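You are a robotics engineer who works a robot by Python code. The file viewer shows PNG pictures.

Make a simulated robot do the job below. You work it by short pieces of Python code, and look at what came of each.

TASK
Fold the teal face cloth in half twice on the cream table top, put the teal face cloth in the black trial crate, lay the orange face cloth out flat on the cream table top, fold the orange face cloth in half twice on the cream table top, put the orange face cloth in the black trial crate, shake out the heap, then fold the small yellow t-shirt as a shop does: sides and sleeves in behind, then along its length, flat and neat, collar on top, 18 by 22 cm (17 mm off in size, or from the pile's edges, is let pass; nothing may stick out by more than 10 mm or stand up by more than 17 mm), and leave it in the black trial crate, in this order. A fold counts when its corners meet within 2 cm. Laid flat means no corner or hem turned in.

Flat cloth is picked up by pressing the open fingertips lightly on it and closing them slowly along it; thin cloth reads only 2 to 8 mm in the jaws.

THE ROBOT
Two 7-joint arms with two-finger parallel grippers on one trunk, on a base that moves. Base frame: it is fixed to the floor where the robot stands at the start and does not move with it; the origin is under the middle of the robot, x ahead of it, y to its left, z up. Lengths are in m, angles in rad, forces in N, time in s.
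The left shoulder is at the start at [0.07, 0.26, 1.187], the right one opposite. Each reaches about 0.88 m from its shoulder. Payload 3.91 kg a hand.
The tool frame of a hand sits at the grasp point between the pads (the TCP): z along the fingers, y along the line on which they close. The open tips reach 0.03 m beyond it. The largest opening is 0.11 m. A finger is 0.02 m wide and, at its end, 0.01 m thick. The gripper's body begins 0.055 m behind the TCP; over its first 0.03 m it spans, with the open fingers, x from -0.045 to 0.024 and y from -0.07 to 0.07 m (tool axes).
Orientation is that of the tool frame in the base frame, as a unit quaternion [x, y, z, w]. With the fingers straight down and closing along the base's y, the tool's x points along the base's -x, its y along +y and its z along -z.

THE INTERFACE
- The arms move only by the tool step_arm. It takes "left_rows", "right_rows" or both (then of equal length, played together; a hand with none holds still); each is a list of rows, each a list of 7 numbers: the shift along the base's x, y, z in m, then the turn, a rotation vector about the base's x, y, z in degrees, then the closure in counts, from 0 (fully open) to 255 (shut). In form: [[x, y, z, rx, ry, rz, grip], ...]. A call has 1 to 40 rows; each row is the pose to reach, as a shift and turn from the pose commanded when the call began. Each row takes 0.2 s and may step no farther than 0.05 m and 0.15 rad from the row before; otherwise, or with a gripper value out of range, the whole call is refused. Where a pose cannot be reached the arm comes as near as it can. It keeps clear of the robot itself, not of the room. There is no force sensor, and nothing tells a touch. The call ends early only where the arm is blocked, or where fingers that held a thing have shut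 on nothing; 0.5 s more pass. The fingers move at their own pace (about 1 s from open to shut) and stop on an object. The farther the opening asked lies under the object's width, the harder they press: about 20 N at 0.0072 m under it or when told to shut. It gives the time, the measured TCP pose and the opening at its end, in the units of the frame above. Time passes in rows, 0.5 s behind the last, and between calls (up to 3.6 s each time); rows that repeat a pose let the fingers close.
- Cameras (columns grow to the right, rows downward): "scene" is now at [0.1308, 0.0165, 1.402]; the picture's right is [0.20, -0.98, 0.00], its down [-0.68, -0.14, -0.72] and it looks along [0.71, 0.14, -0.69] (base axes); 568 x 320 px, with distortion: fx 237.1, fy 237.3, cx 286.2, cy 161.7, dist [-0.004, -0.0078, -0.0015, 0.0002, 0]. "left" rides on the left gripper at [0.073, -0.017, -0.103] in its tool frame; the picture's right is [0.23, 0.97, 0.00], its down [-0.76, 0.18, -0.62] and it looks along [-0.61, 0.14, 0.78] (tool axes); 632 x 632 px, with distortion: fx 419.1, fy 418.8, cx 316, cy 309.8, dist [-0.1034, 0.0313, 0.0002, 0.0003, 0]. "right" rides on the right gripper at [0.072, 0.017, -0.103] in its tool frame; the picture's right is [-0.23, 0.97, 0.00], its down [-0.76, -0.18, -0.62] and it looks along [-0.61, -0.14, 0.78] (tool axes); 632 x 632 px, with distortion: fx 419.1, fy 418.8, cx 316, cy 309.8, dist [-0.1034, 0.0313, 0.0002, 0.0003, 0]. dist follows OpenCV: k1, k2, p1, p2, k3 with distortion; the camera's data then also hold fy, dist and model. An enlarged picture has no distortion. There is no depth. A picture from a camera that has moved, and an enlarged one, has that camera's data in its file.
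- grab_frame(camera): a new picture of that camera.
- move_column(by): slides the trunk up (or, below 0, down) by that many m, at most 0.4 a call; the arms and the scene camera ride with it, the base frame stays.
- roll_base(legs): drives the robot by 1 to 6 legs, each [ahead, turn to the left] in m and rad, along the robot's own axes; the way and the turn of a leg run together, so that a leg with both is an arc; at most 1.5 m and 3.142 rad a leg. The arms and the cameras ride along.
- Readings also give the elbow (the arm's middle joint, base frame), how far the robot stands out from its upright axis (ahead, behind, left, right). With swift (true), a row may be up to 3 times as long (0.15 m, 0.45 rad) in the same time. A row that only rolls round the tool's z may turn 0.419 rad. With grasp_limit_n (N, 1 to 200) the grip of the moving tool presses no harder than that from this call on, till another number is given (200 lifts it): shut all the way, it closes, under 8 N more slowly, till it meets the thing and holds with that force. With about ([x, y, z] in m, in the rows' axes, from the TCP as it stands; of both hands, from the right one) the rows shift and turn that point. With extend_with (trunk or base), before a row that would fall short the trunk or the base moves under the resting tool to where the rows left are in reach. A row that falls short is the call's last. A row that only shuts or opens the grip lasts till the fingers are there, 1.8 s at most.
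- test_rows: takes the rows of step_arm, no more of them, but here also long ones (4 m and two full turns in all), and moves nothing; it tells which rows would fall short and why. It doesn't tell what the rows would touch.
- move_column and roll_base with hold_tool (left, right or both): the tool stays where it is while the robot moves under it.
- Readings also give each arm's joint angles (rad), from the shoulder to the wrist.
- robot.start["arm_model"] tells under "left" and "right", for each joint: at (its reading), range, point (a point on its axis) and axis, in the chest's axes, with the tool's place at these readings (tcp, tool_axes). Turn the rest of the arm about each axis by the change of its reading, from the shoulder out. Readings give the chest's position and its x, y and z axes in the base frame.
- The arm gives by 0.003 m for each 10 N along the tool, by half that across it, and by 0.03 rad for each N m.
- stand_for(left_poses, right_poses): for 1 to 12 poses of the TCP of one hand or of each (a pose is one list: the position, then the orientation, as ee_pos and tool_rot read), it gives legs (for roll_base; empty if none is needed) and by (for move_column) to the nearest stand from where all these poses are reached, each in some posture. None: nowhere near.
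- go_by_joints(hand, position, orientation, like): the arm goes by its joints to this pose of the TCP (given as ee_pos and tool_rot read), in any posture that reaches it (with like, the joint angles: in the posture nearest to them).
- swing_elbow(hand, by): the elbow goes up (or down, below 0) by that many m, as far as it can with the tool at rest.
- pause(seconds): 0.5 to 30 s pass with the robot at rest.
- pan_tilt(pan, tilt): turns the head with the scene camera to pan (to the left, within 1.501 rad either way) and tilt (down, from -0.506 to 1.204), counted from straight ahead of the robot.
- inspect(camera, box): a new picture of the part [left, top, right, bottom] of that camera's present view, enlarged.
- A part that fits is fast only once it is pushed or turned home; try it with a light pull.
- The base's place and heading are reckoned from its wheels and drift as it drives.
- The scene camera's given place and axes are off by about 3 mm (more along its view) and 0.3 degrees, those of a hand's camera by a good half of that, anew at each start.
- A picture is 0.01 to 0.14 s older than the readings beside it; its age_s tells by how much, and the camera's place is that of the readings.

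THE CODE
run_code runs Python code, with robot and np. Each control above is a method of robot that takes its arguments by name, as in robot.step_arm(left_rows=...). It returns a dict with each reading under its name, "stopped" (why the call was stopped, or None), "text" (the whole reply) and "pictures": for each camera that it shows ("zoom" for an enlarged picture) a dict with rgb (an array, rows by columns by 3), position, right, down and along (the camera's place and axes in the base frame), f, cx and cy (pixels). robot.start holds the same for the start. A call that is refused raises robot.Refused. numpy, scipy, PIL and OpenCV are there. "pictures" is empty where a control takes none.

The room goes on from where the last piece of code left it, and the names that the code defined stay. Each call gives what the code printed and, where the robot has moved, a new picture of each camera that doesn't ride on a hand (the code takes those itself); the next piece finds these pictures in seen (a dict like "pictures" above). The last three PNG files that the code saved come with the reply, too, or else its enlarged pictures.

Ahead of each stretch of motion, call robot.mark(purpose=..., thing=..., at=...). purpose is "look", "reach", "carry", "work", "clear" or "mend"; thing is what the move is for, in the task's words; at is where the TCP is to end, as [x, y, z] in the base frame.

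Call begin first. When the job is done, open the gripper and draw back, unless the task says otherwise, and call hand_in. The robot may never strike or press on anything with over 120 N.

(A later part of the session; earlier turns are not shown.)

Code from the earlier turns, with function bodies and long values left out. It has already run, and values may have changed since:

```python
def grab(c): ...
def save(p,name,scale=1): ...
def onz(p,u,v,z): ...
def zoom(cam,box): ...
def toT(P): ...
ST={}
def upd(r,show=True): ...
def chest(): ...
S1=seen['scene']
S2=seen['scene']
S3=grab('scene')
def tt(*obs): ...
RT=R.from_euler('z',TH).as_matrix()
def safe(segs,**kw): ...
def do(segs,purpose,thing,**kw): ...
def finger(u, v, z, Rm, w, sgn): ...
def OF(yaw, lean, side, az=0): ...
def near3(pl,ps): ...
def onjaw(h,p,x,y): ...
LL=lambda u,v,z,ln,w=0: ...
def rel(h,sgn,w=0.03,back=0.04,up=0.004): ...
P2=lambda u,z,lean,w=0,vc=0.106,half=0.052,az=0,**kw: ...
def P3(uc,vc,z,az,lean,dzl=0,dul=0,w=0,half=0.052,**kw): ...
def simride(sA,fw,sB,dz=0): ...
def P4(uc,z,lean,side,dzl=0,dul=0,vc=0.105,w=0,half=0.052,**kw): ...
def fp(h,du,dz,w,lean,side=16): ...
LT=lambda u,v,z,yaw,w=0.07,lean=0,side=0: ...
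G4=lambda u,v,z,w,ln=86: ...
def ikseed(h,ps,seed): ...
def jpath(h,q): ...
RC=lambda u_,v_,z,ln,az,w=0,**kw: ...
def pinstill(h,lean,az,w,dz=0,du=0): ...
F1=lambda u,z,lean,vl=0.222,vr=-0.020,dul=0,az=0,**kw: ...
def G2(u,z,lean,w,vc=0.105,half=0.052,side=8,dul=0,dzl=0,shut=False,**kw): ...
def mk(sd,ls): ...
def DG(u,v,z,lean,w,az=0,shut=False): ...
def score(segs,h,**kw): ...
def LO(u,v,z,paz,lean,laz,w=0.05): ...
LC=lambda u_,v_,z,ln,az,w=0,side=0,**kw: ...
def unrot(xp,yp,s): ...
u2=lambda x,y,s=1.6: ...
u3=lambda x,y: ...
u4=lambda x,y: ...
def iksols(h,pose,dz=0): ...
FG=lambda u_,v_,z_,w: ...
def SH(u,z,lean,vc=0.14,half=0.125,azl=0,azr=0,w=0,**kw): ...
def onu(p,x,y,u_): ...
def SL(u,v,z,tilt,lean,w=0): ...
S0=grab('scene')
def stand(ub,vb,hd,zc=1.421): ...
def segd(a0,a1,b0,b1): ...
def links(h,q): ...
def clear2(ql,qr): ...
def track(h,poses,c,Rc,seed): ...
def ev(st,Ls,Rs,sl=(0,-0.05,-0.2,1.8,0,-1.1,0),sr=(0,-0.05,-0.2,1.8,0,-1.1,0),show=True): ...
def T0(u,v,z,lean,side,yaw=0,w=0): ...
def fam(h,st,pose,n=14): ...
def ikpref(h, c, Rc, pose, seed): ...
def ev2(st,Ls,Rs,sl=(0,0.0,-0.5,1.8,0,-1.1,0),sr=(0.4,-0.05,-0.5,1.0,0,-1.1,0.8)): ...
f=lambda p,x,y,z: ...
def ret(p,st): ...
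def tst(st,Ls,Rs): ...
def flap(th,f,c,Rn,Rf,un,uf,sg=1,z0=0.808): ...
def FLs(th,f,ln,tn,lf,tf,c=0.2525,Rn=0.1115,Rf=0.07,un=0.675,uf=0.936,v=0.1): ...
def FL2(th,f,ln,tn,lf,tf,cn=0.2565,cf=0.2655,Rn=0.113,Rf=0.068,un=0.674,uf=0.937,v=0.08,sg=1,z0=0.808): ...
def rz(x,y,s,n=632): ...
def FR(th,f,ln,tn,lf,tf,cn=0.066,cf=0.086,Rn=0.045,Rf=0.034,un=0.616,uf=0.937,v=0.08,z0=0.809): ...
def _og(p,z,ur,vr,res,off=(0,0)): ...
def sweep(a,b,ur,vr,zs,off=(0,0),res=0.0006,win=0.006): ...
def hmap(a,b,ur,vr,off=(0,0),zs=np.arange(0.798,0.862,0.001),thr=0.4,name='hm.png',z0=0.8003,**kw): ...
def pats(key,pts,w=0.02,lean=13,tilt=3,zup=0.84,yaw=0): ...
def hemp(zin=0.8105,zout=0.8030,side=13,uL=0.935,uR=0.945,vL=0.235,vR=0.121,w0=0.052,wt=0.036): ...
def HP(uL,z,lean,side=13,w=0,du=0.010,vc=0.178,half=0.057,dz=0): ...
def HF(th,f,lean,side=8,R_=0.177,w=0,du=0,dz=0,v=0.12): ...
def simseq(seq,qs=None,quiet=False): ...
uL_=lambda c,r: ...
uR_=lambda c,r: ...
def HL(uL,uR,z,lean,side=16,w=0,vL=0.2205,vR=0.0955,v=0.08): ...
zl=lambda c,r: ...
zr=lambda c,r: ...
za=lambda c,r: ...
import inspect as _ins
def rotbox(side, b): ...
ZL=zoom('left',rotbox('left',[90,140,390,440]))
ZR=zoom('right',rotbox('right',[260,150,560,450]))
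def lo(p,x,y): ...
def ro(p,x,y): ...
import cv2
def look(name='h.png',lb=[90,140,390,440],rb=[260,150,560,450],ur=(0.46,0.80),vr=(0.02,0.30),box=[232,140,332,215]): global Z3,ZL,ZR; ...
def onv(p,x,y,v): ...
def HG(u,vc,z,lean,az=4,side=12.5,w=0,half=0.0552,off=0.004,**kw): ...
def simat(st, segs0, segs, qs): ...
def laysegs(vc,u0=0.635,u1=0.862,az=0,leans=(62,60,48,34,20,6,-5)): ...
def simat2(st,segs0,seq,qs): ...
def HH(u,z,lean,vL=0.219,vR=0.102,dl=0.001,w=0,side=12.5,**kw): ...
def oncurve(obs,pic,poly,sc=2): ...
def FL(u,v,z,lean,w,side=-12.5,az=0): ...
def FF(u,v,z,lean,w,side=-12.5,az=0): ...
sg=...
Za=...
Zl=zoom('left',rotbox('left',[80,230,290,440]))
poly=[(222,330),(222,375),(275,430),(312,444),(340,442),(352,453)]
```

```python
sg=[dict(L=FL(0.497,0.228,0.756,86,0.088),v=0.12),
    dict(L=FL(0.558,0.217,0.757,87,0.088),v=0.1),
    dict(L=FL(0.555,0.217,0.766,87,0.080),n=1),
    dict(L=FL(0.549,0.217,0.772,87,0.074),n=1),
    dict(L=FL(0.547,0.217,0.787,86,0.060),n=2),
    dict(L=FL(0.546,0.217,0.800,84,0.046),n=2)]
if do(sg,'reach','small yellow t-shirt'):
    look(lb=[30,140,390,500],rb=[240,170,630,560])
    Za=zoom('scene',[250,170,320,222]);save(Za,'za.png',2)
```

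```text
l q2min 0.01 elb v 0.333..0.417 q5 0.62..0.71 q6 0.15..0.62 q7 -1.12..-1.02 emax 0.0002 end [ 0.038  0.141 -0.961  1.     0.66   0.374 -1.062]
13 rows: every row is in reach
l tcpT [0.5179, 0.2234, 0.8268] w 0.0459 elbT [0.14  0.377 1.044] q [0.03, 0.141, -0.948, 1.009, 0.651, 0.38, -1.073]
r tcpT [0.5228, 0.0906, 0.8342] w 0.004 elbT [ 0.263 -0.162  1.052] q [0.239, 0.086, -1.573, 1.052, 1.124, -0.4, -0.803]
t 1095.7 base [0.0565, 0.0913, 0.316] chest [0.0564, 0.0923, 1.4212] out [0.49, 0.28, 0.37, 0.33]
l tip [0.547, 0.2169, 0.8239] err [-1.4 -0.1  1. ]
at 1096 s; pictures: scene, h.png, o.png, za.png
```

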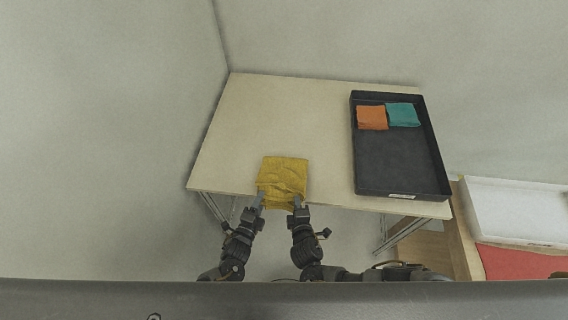

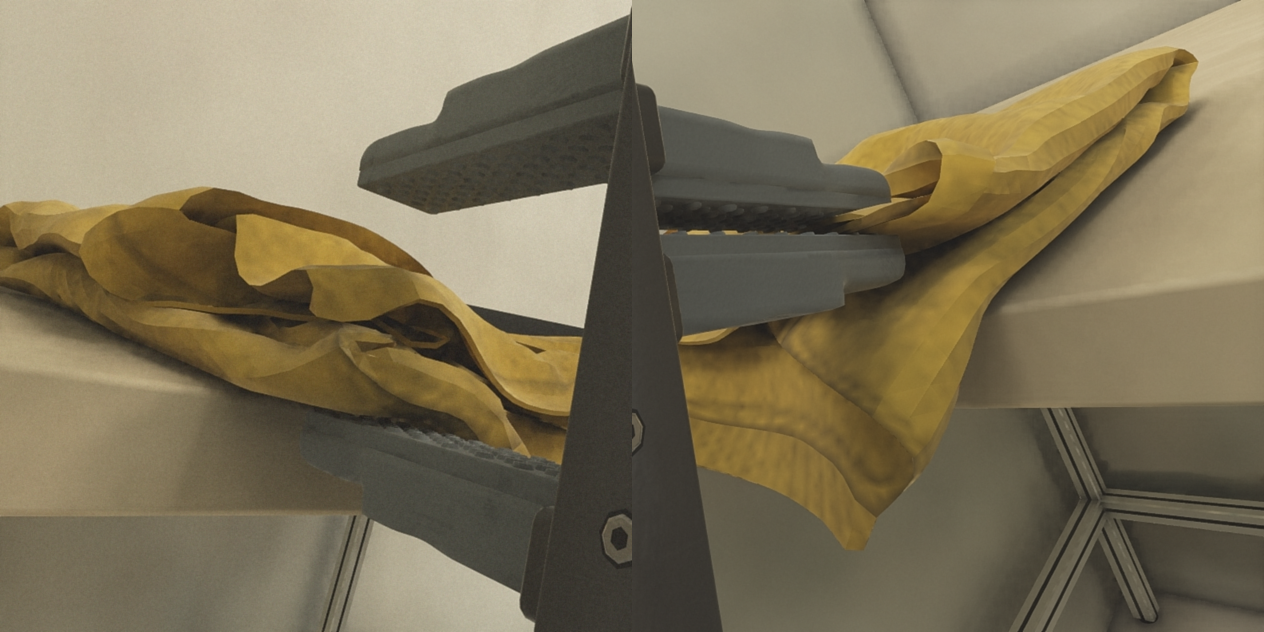

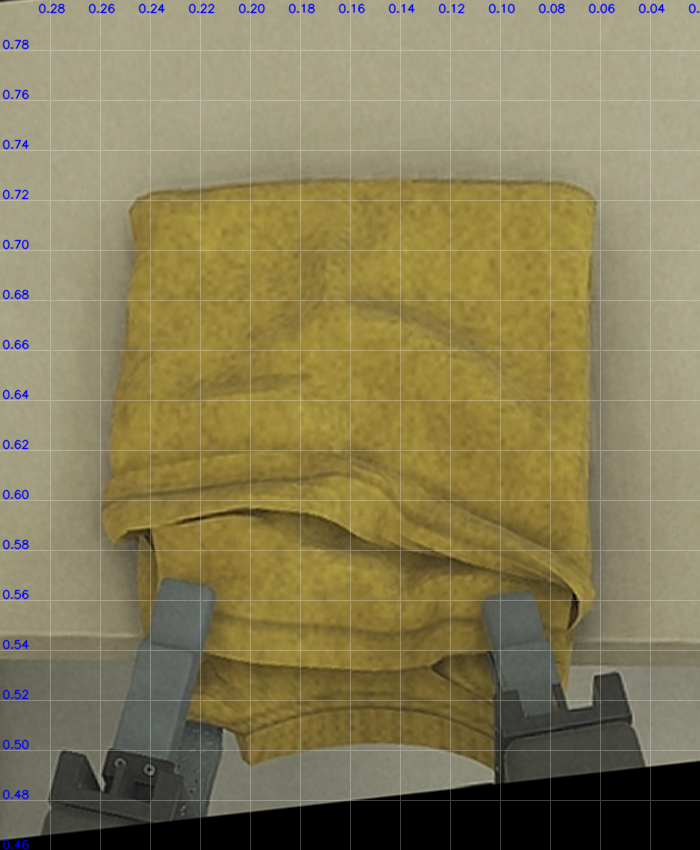

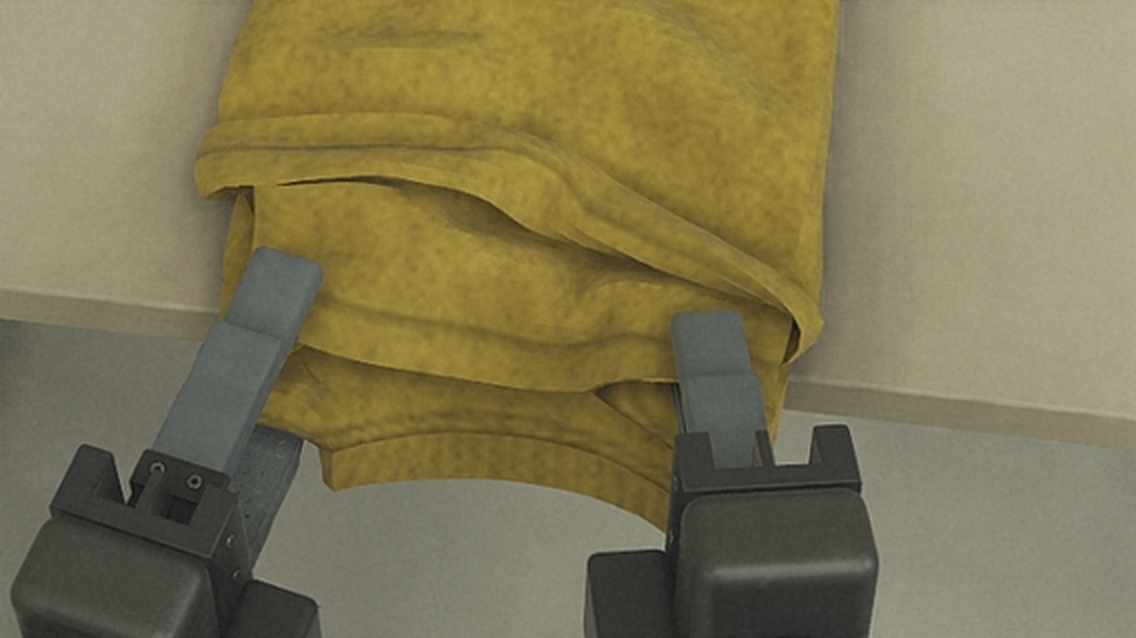

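```python
sg=[dict(L=FL(0.547,0.216,0.800,73,0.034),n=2),
    dict(L=FL(0.547,0.216,0.801,74,0.018),n=2),
    dict(L=FL(0.547,0.216,0.801,77,0.008),n=1)]
last=list(sg[-1]['L']);last[2]=0
sg.append(dict(L=last,n=1))
def FR(u,v,z,lean,w,side=12.5,az=0): return finger(u,v,z,OF(90,lean,side,az),w,1)
if do(sg,'reach','small yellow t-shirt'):
    print(ST['left_gripper_width'])
    if ST['left_gripper_width']>0.004:
        sg=[dict(R=FR(0.551,0.098,0.822,70,0.02),n=1),
            dict(R=FR(0.517,0.091,0.827,70,0.03),v=0.08),
            dict(R=FR(0.482,0.085,0.805,76,0.06),v=0.1)]
        do(sg,'reach','small yellow t-shirt')
    look(lb=[30,140,390,500],rb=[240,170,630,560])
    Za=zoom('scene',[250,170,320,222]);save(Za,'za.png',2)
```

```text
l q2min 0.17 elb v 0.386..0.405 q5 0.55..0.60 q6 0.07..0.23 q7 -1.09..-1.07 emax 0.0002 end [ 0.039  0.166 -0.964  1.06   0.59   0.228 -1.067]
6 rows: every row is in reach
l tcpT [0.518, 0.222, 0.8128] w 0.0087 elbT [0.139 0.387 1.045] q [0.033, 0.168, -0.96, 1.072, 0.59, 0.227, -1.073]
r tcpT [0.5228, 0.0906, 0.8342] w 0.004 elbT [ 0.263 -0.162  1.052] q [0.239, 0.086, -1.573, 1.052, 1.124, -0.4, -0.803]
t 1102.3 base [0.0565, 0.0913, 0.316] chest [0.0563, 0.0923, 1.4212] out [0.49, 0.28, 0.38, 0.33]
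l tip [0.5466, 0.2155, 0.8063] err [-1.3 -0.5  1.4]
0.0087
   r q2min 0.08 elb v -0.181..-0.165 q5 1.12..1.32 q6 -0.43..-0.28 q7 -0.91..-0.82 emax 0.0002 end [ 0.135  0.079 -1.644  1.047  1.323 -0.277 -0.872]
6 rows: every row is in reach
l tcpT [0.5178, 0.2221, 0.8128] w 0.0087 elbT [0.139 0.387 1.044] q [0.033, 0.169, -0.96, 1.075, 0.59, 0.223, -1.073]
r tcpT [0.4586, 0.0771, 0.8417] w 0.0595 elbT [ 0.208 -0.168  1.043] q [0.094, 0.084, -1.555, 1.077, 1.281, -0.206, -0.923]
t 1104.0 base [0.0565, 0.0913, 0.316] chest [0.0562, 0.0922, 1.4207] out [0.49, 0.28, 0.38, 0.33]
r tip [0.487, 0.0837, 0.8347] err [-2.3 -1.3  0.6]
at 1104 s; pictures: scene, h.png, o.png, za.png
```

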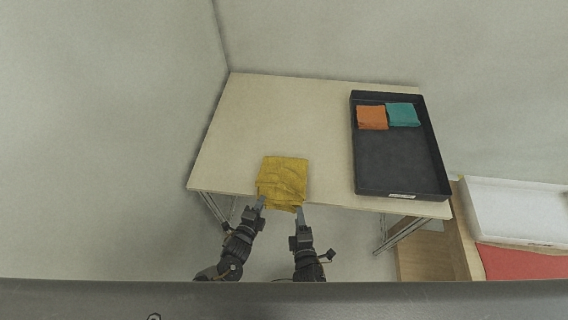

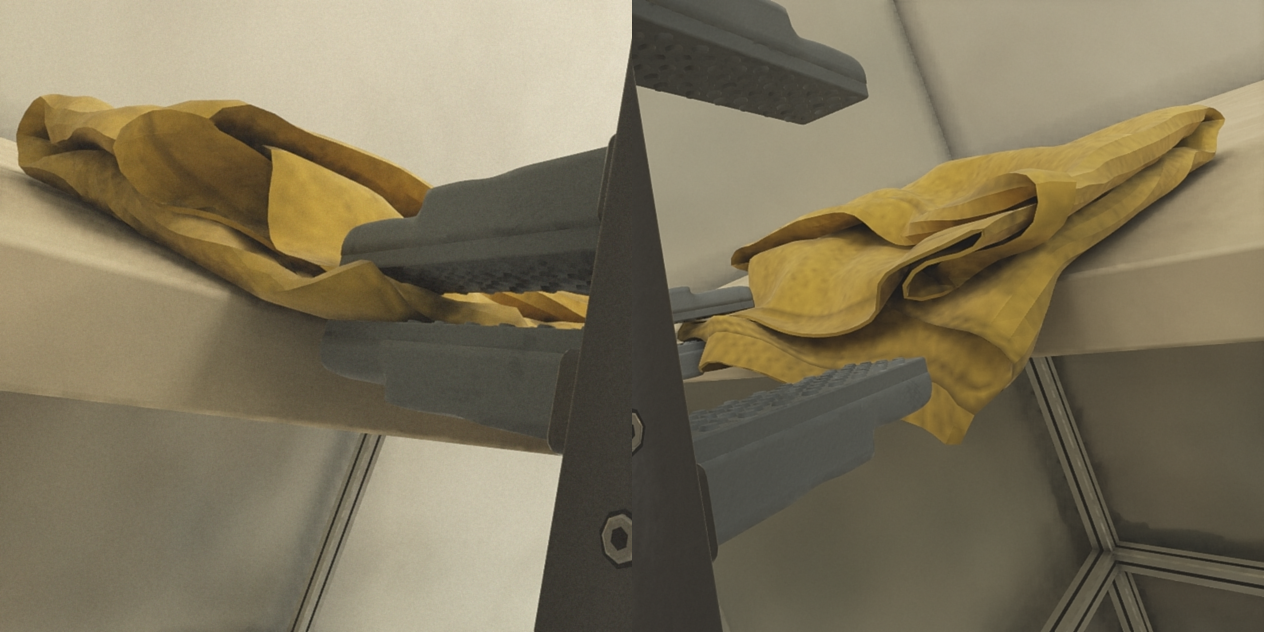

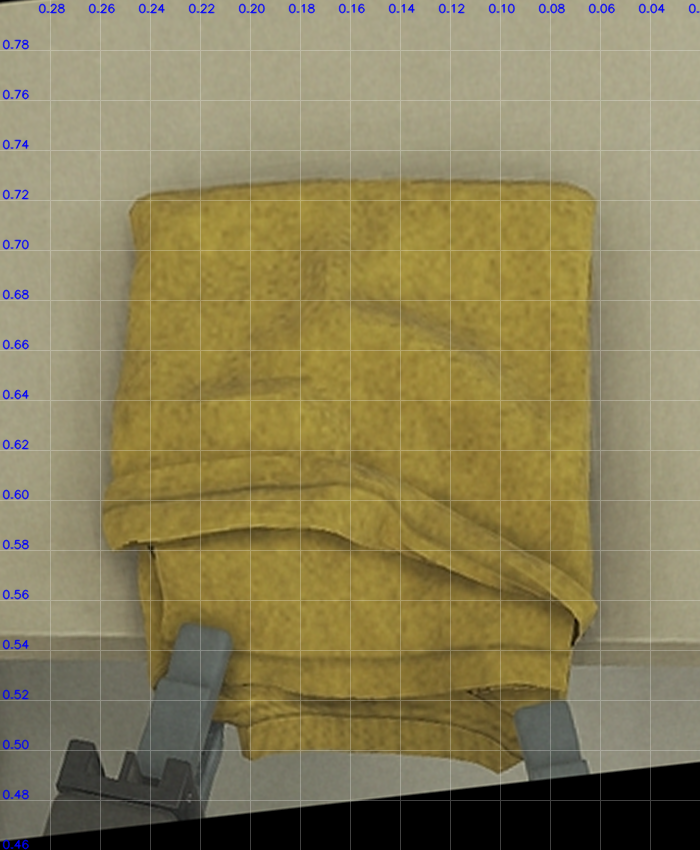

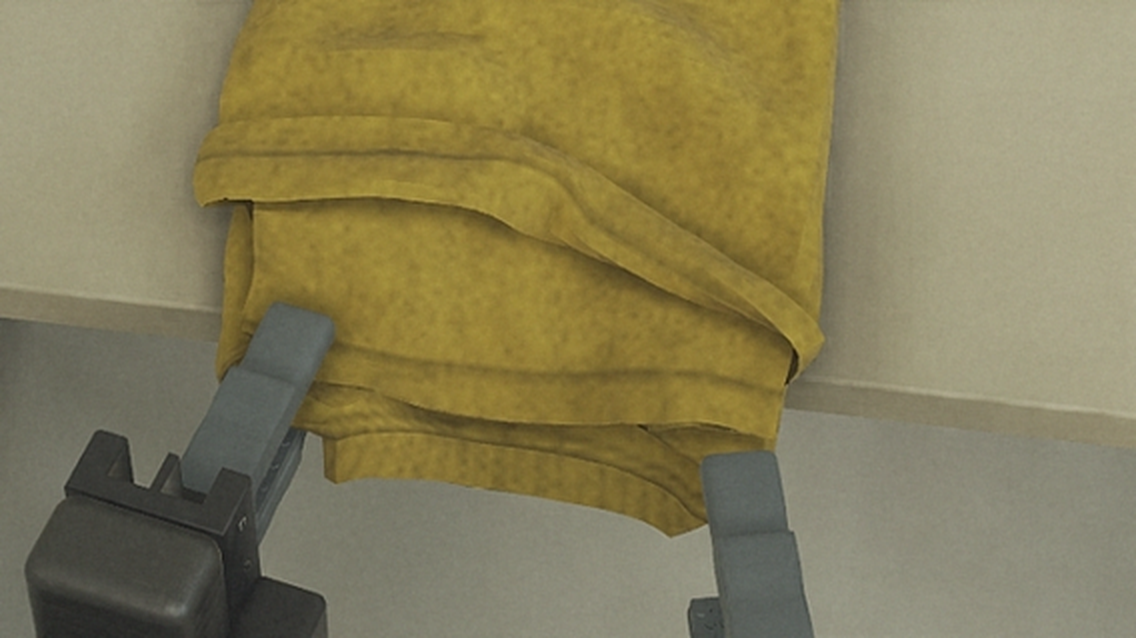

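```python
print('R collar tip',tt(ro(ZR,318,444),(Za,671/2,536/2)))
for x,y in [(343,415),(375,385),(400,355)]: print([onv(*ro(ZR,x,y),v).round(3).tolist() for v in (0.07,0.078,0.086)])
print('hem corner',tt(ro(ZR,348,233),(Za,775/2,437/2)),'L collar',tt(ro(ZR,70,368),(Za,335/2,484/2)))
```

```text
R collar tip (array([0.509, 0.1  , 0.769]), array([0.001, 0.001]))
[[0.486, 0.07, 0.789], [0.496, 0.078, 0.784], [0.507, 0.086, 0.779]]
[[0.501, 0.07, 0.789], [0.513, 0.078, 0.784], [0.525, 0.086, 0.779]]
[[0.516, 0.07, 0.791], [0.529, 0.078, 0.785], [0.543, 0.086, 0.78]]
hem corner (array([0.52 , 0.074, 0.823]), array([0., 0.])) L collar (array([0.502, 0.2  , 0.8  ]), array([0.002, 0.002]))
at 1104 s; pictures: none, as the robot has not moved
```

```python
sg=[dict(R=FR(0.482,0.082,0.764,80,0.08),v=0.12),
    dict(R=FR(0.550,0.094,0.765,80,0.08),v=0.1),
    dict(R=FR(0.548,0.094,0.778,80,0.068),n=1),
    dict(R=FR(0.545,0.094,0.800,79,0.044),n=3)]
if do(sg,'reach','small yellow t-shirt'):
    look(lb=[30,140,390,500],rb=[240,170,630,560])
```

```text
r q2min -0.13 elb v -0.147..-0.085 q5 1.15..1.27 q6 -0.13..0.01 q7 -0.82..-0.62 emax 0.0002 end [ 0.177 -0.021 -1.483  0.777  1.177 -0.123 -0.748]
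10 rows: every row is in reach
l tcpT [0.5179, 0.222, 0.8128] w 0.0087 elbT [0.139 0.387 1.044] q [0.033, 0.168, -0.96, 1.073, 0.59, 0.225, -1.073]
r tcpT [0.5187, 0.0862, 0.8272] w 0.0437 elbT [ 0.204 -0.126  1.045] q [0.059, -0.037, -1.134, 0.887, 0.998, 0.12, -0.984]
t 1107.1 base [0.0565, 0.0913, 0.316] chest [0.0564, 0.0922, 1.4209] out [0.49, 0.28, 0.38, 0.32]
r tip [0.5475, 0.0926, 0.8216] err [-1.7 -1.4  0. ]
at 1107 s; pictures: scene, h.png, o.png
```

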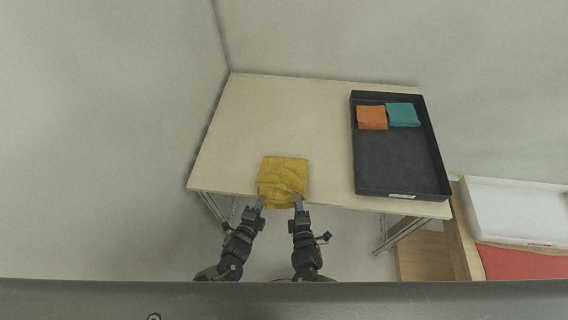

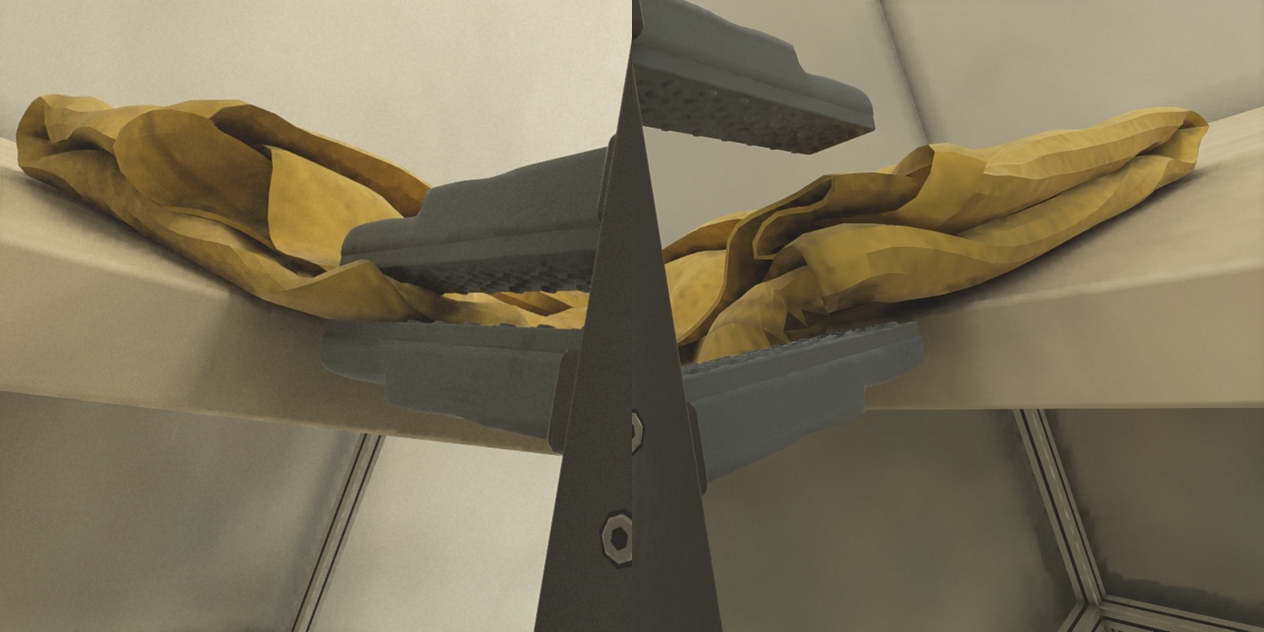

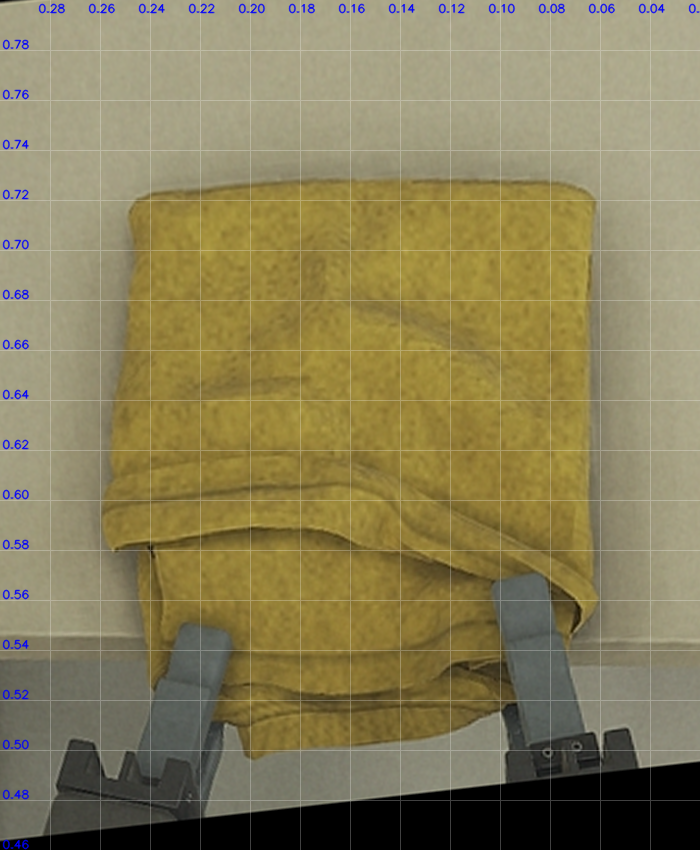

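```python
sg=[dict(R=FR(0.524,0.088,0.799,82,0.046),v=0.06),
    dict(R=FR(0.520,0.079,0.772,86,0.074),v=0.08),
    dict(R=FR(0.551,0.084,0.771,87,0.076),v=0.08)]
if do(sg,'mend','small yellow t-shirt'):
    look(lb=[30,140,390,500],rb=[240,170,630,560])
```

```text
r q2min -0.25 elb v -0.123..-0.049 q5 0.99..1.09 q6 0.17..0.65 q7 -0.97..-0.84 emax 0.0003 end [ 0.118 -0.252 -0.808  0.366  0.995  0.649 -0.879]
6 rows: right hand would fall short: row 4, 5, 6 (row 4: the arm would meet the robot's body; short by 0.006 m and 0.017 rad; the last pose is in reach with the trunk moved by -0.05 m; with extend_with the robot looks for a place from which the rows are in reach)
NOT MOVED
at 1107 s; pictures: scene
```

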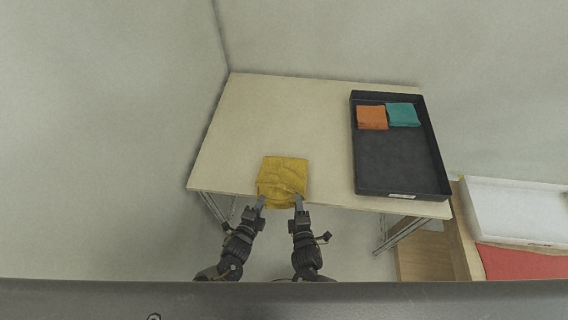

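```python
sg=[dict(R=FR(0.524,0.088,0.799,79,0.046),v=0.06),
    dict(R=FR(0.520,0.079,0.770,79,0.074),v=0.08),
    dict(R=FR(0.551,0.084,0.769,80,0.076),v=0.08)]
if do(sg,'mend','small yellow t-shirt'):
    look(lb=[30,140,390,500],rb=[240,170,630,560])
```

```text
r q2min -0.08 elb v -0.135..-0.109 q5 0.98..1.02 q6 0.12..0.22 q7 -1.00..-0.91 emax 0.0001 end [ 0.086 -0.081 -1.086  0.725  0.982  0.22  -0.906]
6 rows: every row is in reach
l tcpT [0.5178, 0.2221, 0.8129] w 0.0087 elbT [0.139 0.387 1.044] q [0.033, 0.168, -0.96, 1.073, 0.59, 0.225, -1.073]
r tcpT [0.5271, 0.0767, 0.812] w 0.0744 elbT [ 0.21  -0.112  1.048] q [0.079, -0.075, -1.08, 0.745, 0.977, 0.218, -0.918]
t 1108.7 base [0.0565, 0.0913, 0.316] chest [0.0561, 0.0922, 1.4209] out [0.49, 0.28, 0.38, 0.32]
r tip [0.5559, 0.0832, 0.8069] err [-1.7 -0.8  0.4]
at 1109 s; pictures: scene, h.png, o.png
```

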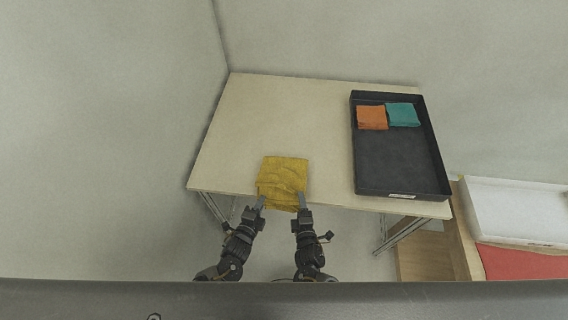

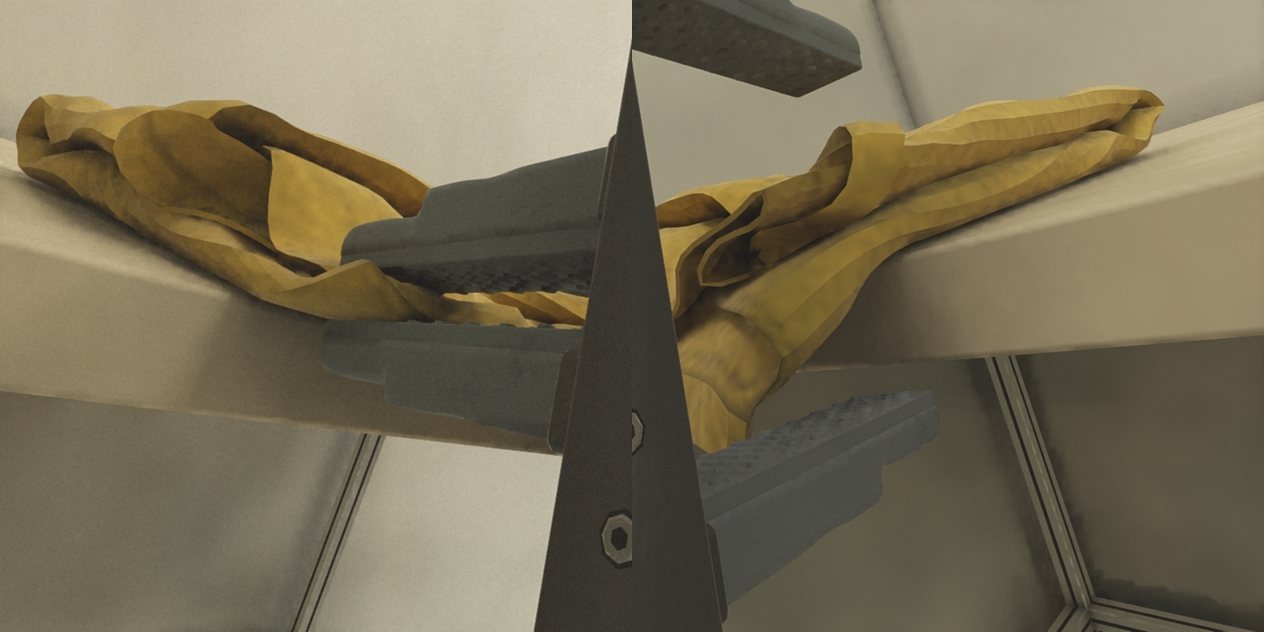

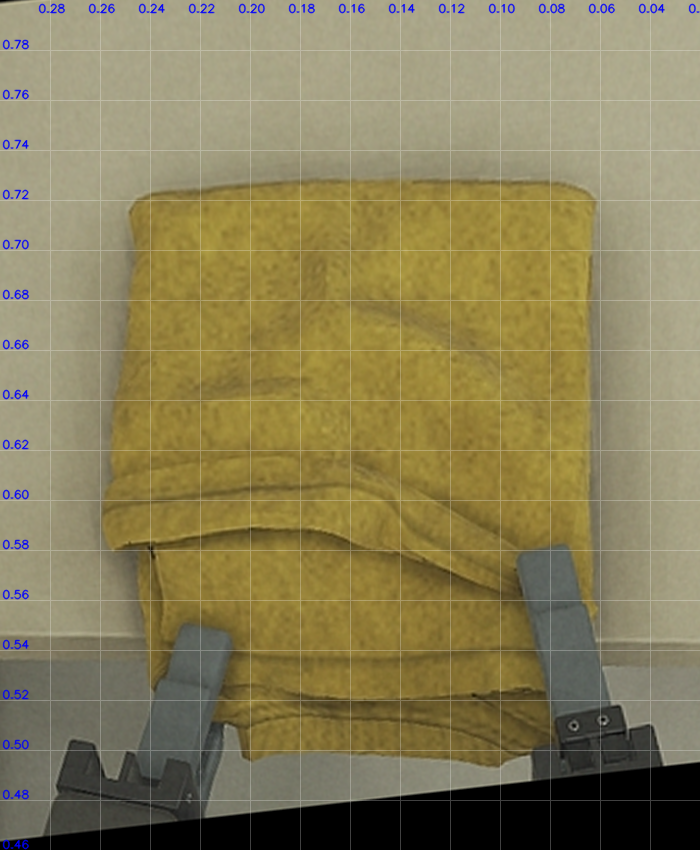

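```python
sg=[dict(R=FR(0.548,0.085,0.779,80,0.066),n=1),
    dict(R=FR(0.542,0.086,0.790,80,0.055),n=2),
    dict(R=FR(0.540,0.087,0.800,80,0.042),n=2)]
if do(sg,'reach','small yellow t-shirt'):
    look(lb=[30,140,390,500],rb=[240,170,630,560])
```

```text
r q2min -0.06 elb v -0.127..-0.116 q5 0.98..1.00 q6 0.16..0.20 q7 -0.97..-0.93 emax 0.0002 end [ 0.049 -0.035 -1.124  0.874  1.004  0.156 -0.975]
5 rows: every row is in reach
l tcpT [0.5179, 0.2221, 0.8128] w 0.0087 elbT [0.139 0.387 1.044] q [0.033, 0.168, -0.96, 1.073, 0.59, 0.225, -1.073]
r tcpT [0.5131, 0.0792, 0.8259] w 0.0422 elbT [ 0.198 -0.129  1.045] q [0.044, -0.031, -1.126, 0.883, 1.007, 0.155, -0.979]
t 1110.2 base [0.0565, 0.0913, 0.316] chest [0.0563, 0.0924, 1.4209] out [0.49, 0.28, 0.38, 0.32]
r tip [0.542, 0.0857, 0.8209] err [-1.7 -1.3  0.2]
at 1110 s; pictures: scene, h.png, o.png
```

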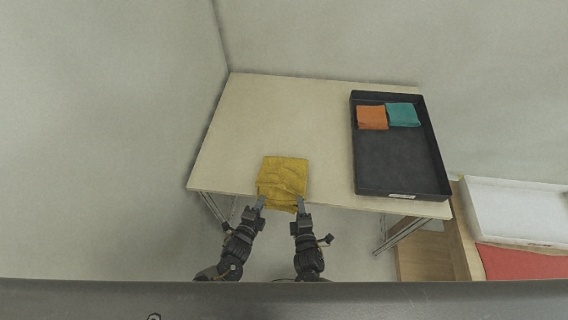

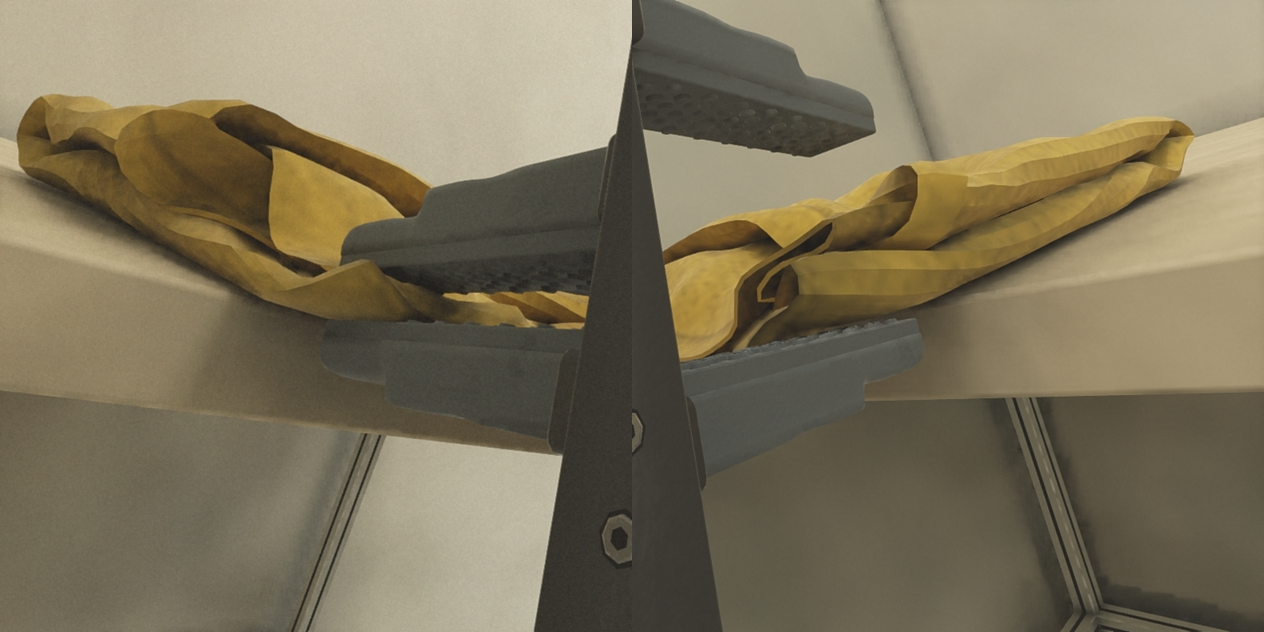

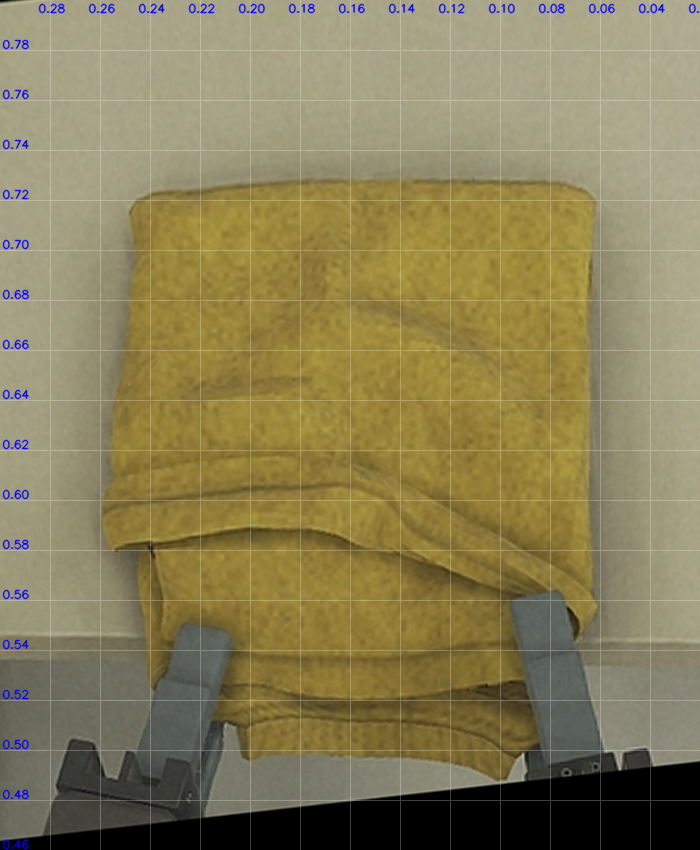

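```python
sg=[dict(R=FR(0.542,0.089,0.800,78,0.024),n=2),
    dict(R=FR(0.542,0.089,0.801,77,0.008),n=2)]
last=list(sg[-1]['R']);last[2]=0
sg.append(dict(R=last,n=1))
if do(sg,'reach','small yellow t-shirt'):
    look(lb=[30,140,390,500],rb=[240,170,630,560])
    Za=zoom('scene',[250,150,320,222]);save(Za,'za.png',2)
```

```text
r q2min -0.05 elb v -0.126..-0.122 q5 0.97..0.99 q6 0.13..0.14 q7 -0.97..-0.96 emax 0.0001 end [ 0.053 -0.047 -1.11   0.844  0.966  0.132 -0.958]
5 rows: every row is in reach
l tcpT [0.5178, 0.2221, 0.8128] w 0.0087 elbT [0.139 0.387 1.044] q [0.033, 0.168, -0.96, 1.073, 0.59, 0.225, -1.073]
r tcpT [0.5128, 0.0813, 0.812] w 0.0087 elbT [ 0.199 -0.123  1.045] q [0.049, -0.047, -1.107, 0.843, 0.97, 0.143, -0.958]
t 1116.5 base [0.0565, 0.0913, 0.316] chest [0.0562, 0.0923, 1.4209] out [0.49, 0.28, 0.38, 0.32]
r tip [0.5414, 0.0878, 0.8056] err [-1.5 -1.2  0.7]
at 1117 s; pictures: scene, h.png, o.png, za.png
```

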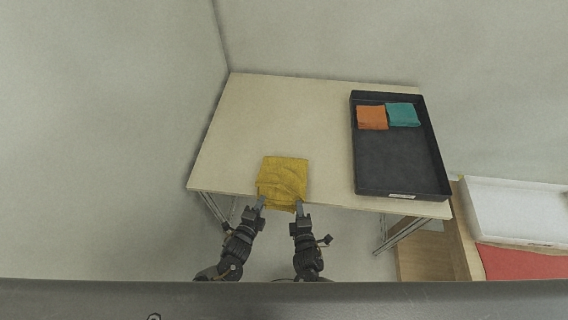

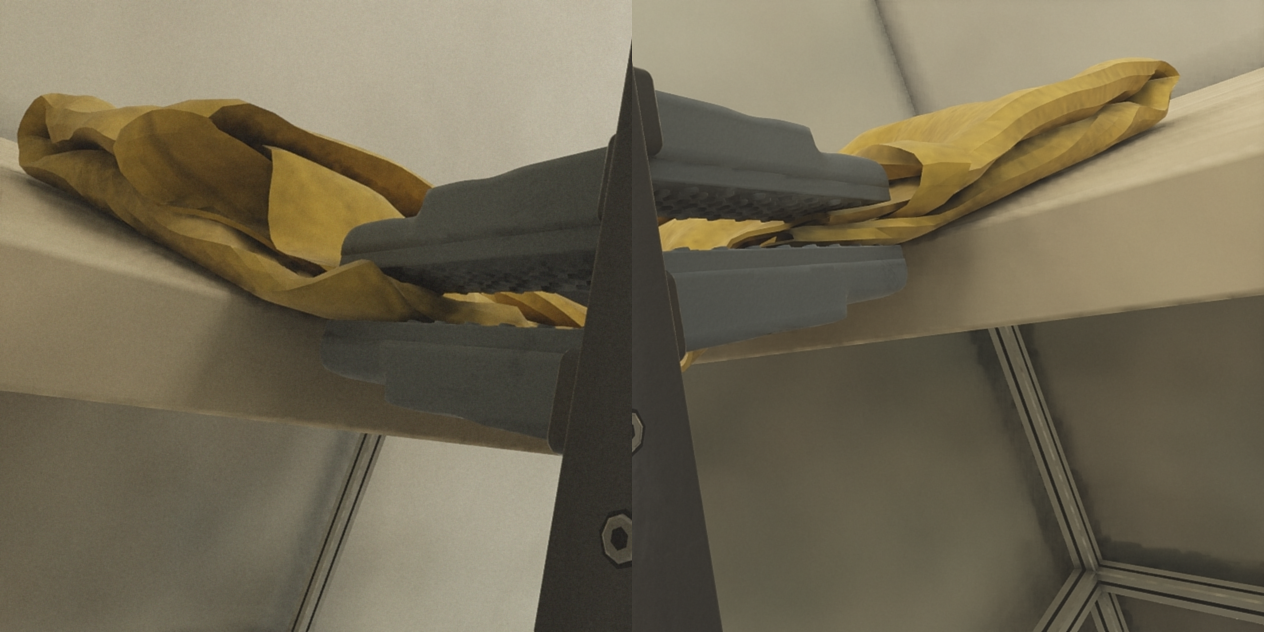

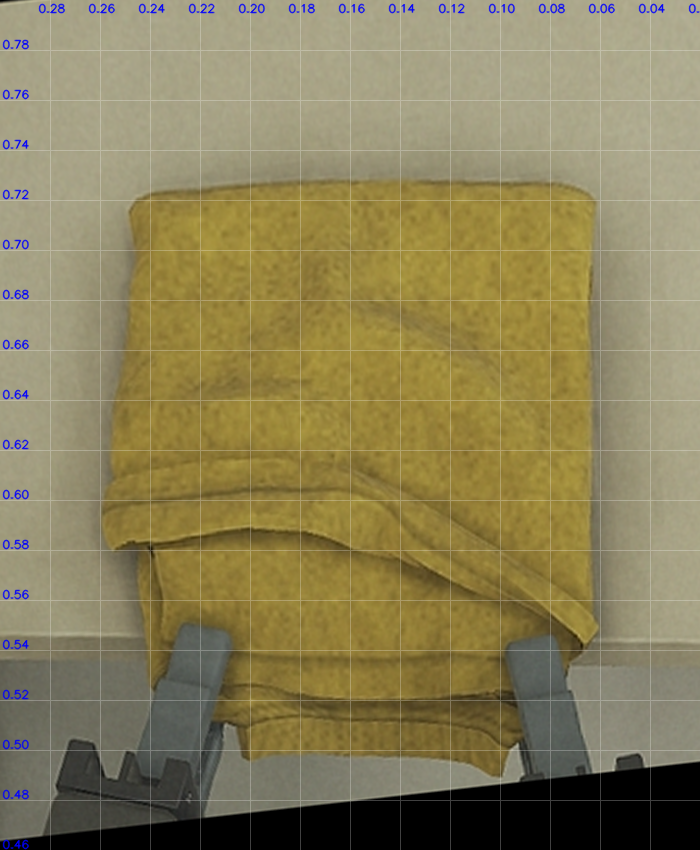

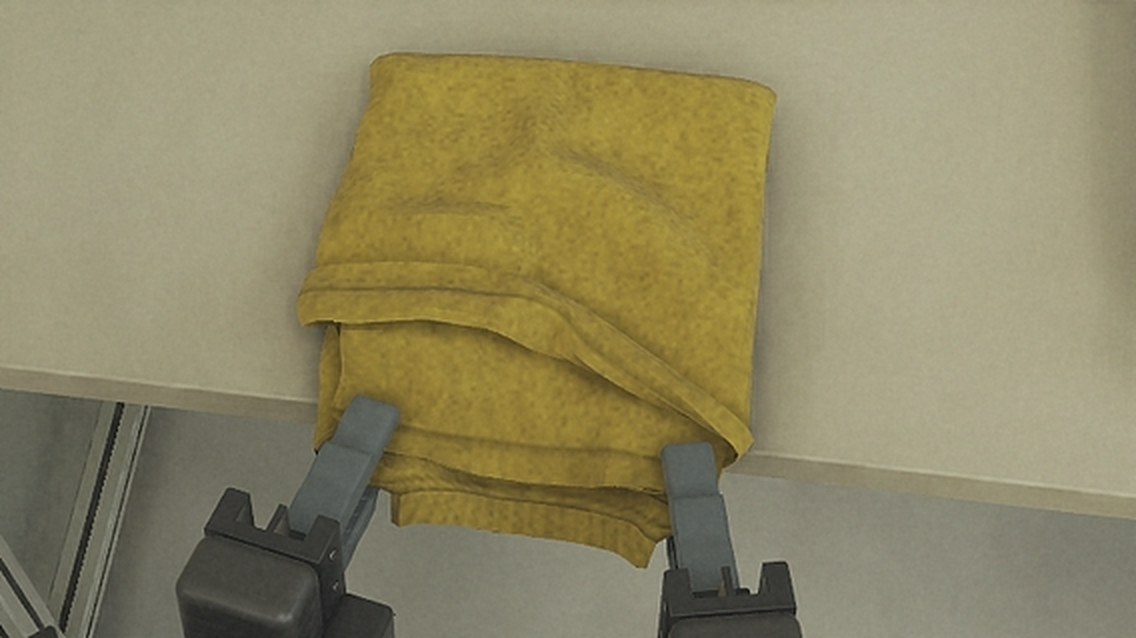

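```python
S=grab('scene')
save(np.vstack([cv2.resize(S['rgb'],None,fx=2,fy=2),cv2.resize(S2['rgb'],None,fx=2,fy=2)]),'s.png')
c,Rc=chest();print(toT(c),np.degrees(np.arctan2(*(RT.T@Rc)[[1,0],0])),ST['robot x, y, heading'],toT(np.array([*ST['robot x, y, heading'][:2],0])))
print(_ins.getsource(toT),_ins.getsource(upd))
```

```text
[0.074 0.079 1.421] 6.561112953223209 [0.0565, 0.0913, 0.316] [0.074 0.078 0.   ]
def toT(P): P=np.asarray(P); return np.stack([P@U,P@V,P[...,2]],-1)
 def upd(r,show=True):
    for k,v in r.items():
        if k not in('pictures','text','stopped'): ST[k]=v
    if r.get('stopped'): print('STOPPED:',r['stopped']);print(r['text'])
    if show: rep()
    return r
at 1117 s; pictures: s.png
```

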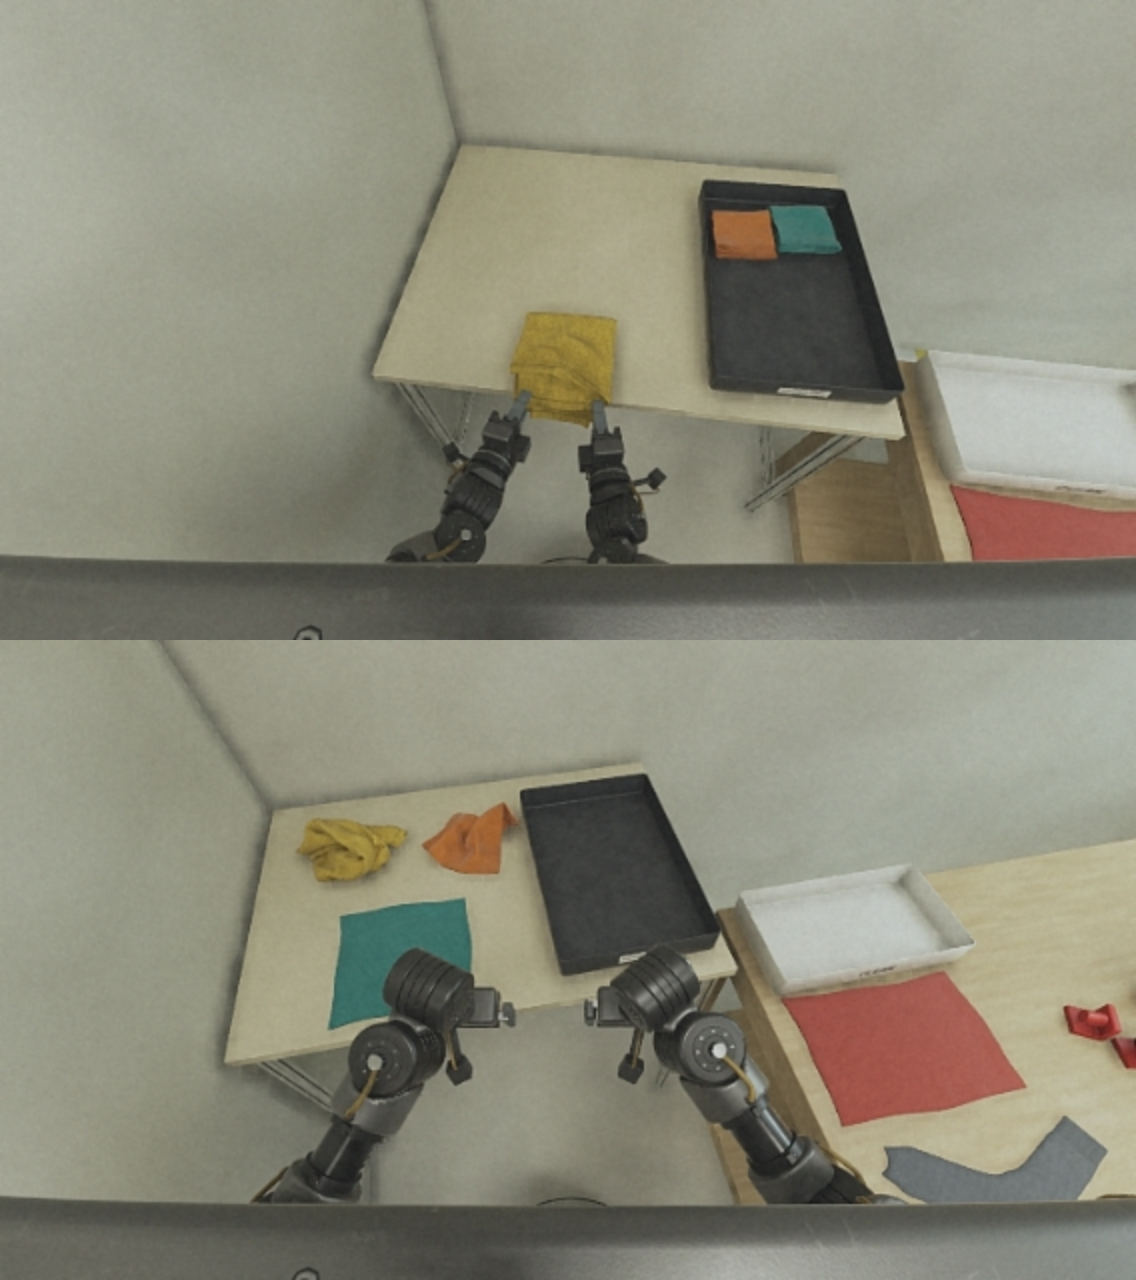

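```python
print('white crate far-left rim',tt((S,929/2,351/2),(S2,738/2,(891-640)/2)))
print('red cloth corner',tt((S,951/2,486/2),(S2,782/2,(998-640)/2)))
print('bench corner',tt((S,901/2,362/2),(S2,718/2,(911-640)/2)))
print('red things',[toT(onz(S2,x/2,(y-640)/2,0.72)).round(3) for x,y in [(1090,1025),(1128,1052),(890,1150)]])
```

```text
white crate far-left rim (array([ 0.643, -0.455,  0.931]), array([0.001, 0.001]))
red cloth corner (array([ 0.446, -0.485,  0.85 ]), array([0.001, 0.001]))
bench corner (array([ 0.627, -0.416,  0.907]), array([0.004, 0.004]))
red things [array([ 0.307, -1.176,  0.72 ]), array([ 0.237, -1.21 ,  0.72 ]), array([ 0.173, -0.62 ,  0.72 ])]
at 1117 s; pictures: none, as the robot has not moved
```

```python
for nm in ['S','S0','S1','S2','S3','R0','R3']: print(nm,toT(np.array(globals()[nm]['position'])).round(3))
save(np.vstack([cv2.resize(S1['rgb'],None,fx=2,fy=2),cv2.resize(S3['rgb'],None,fx=2,fy=2)]),'s.png')
save(np.vstack([cv2.resize(S0['rgb'],None,fx=2,fy=2)]),'s0.png')
for v in (-0.5,-0.55,-0.6): print(v,onv(S,901/2,362/2,v).round(3),onv(S,945/2,560/2,v).round(3),onv(S2,718/2,(911-640)/2,v).round(3))
```

```text
S [0.193 0.093 1.618]
S0 [0.344 0.108 1.618]
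S1 [ 0.131 -0.01   1.635]
S2 [ 0.117 -0.024  1.617]
S3 [0.423 0.108 1.617]
R0 [ 0.289 -0.12   1.206]
R3 [0.634 0.034 1.068]
-0.5 [ 0.7   -0.5    0.795] [ 0.348 -0.5    0.767] [ 0.735 -0.5    0.75 ]
-0.55 [ 0.743 -0.55   0.726] [ 0.361 -0.55   0.695] [ 0.8   -0.55   0.659]
-0.6 [ 0.785 -0.6    0.656] [ 0.374 -0.6    0.624] [ 0.865 -0.6    0.568]
at 1117 s; pictures: s.png, s0.png
```

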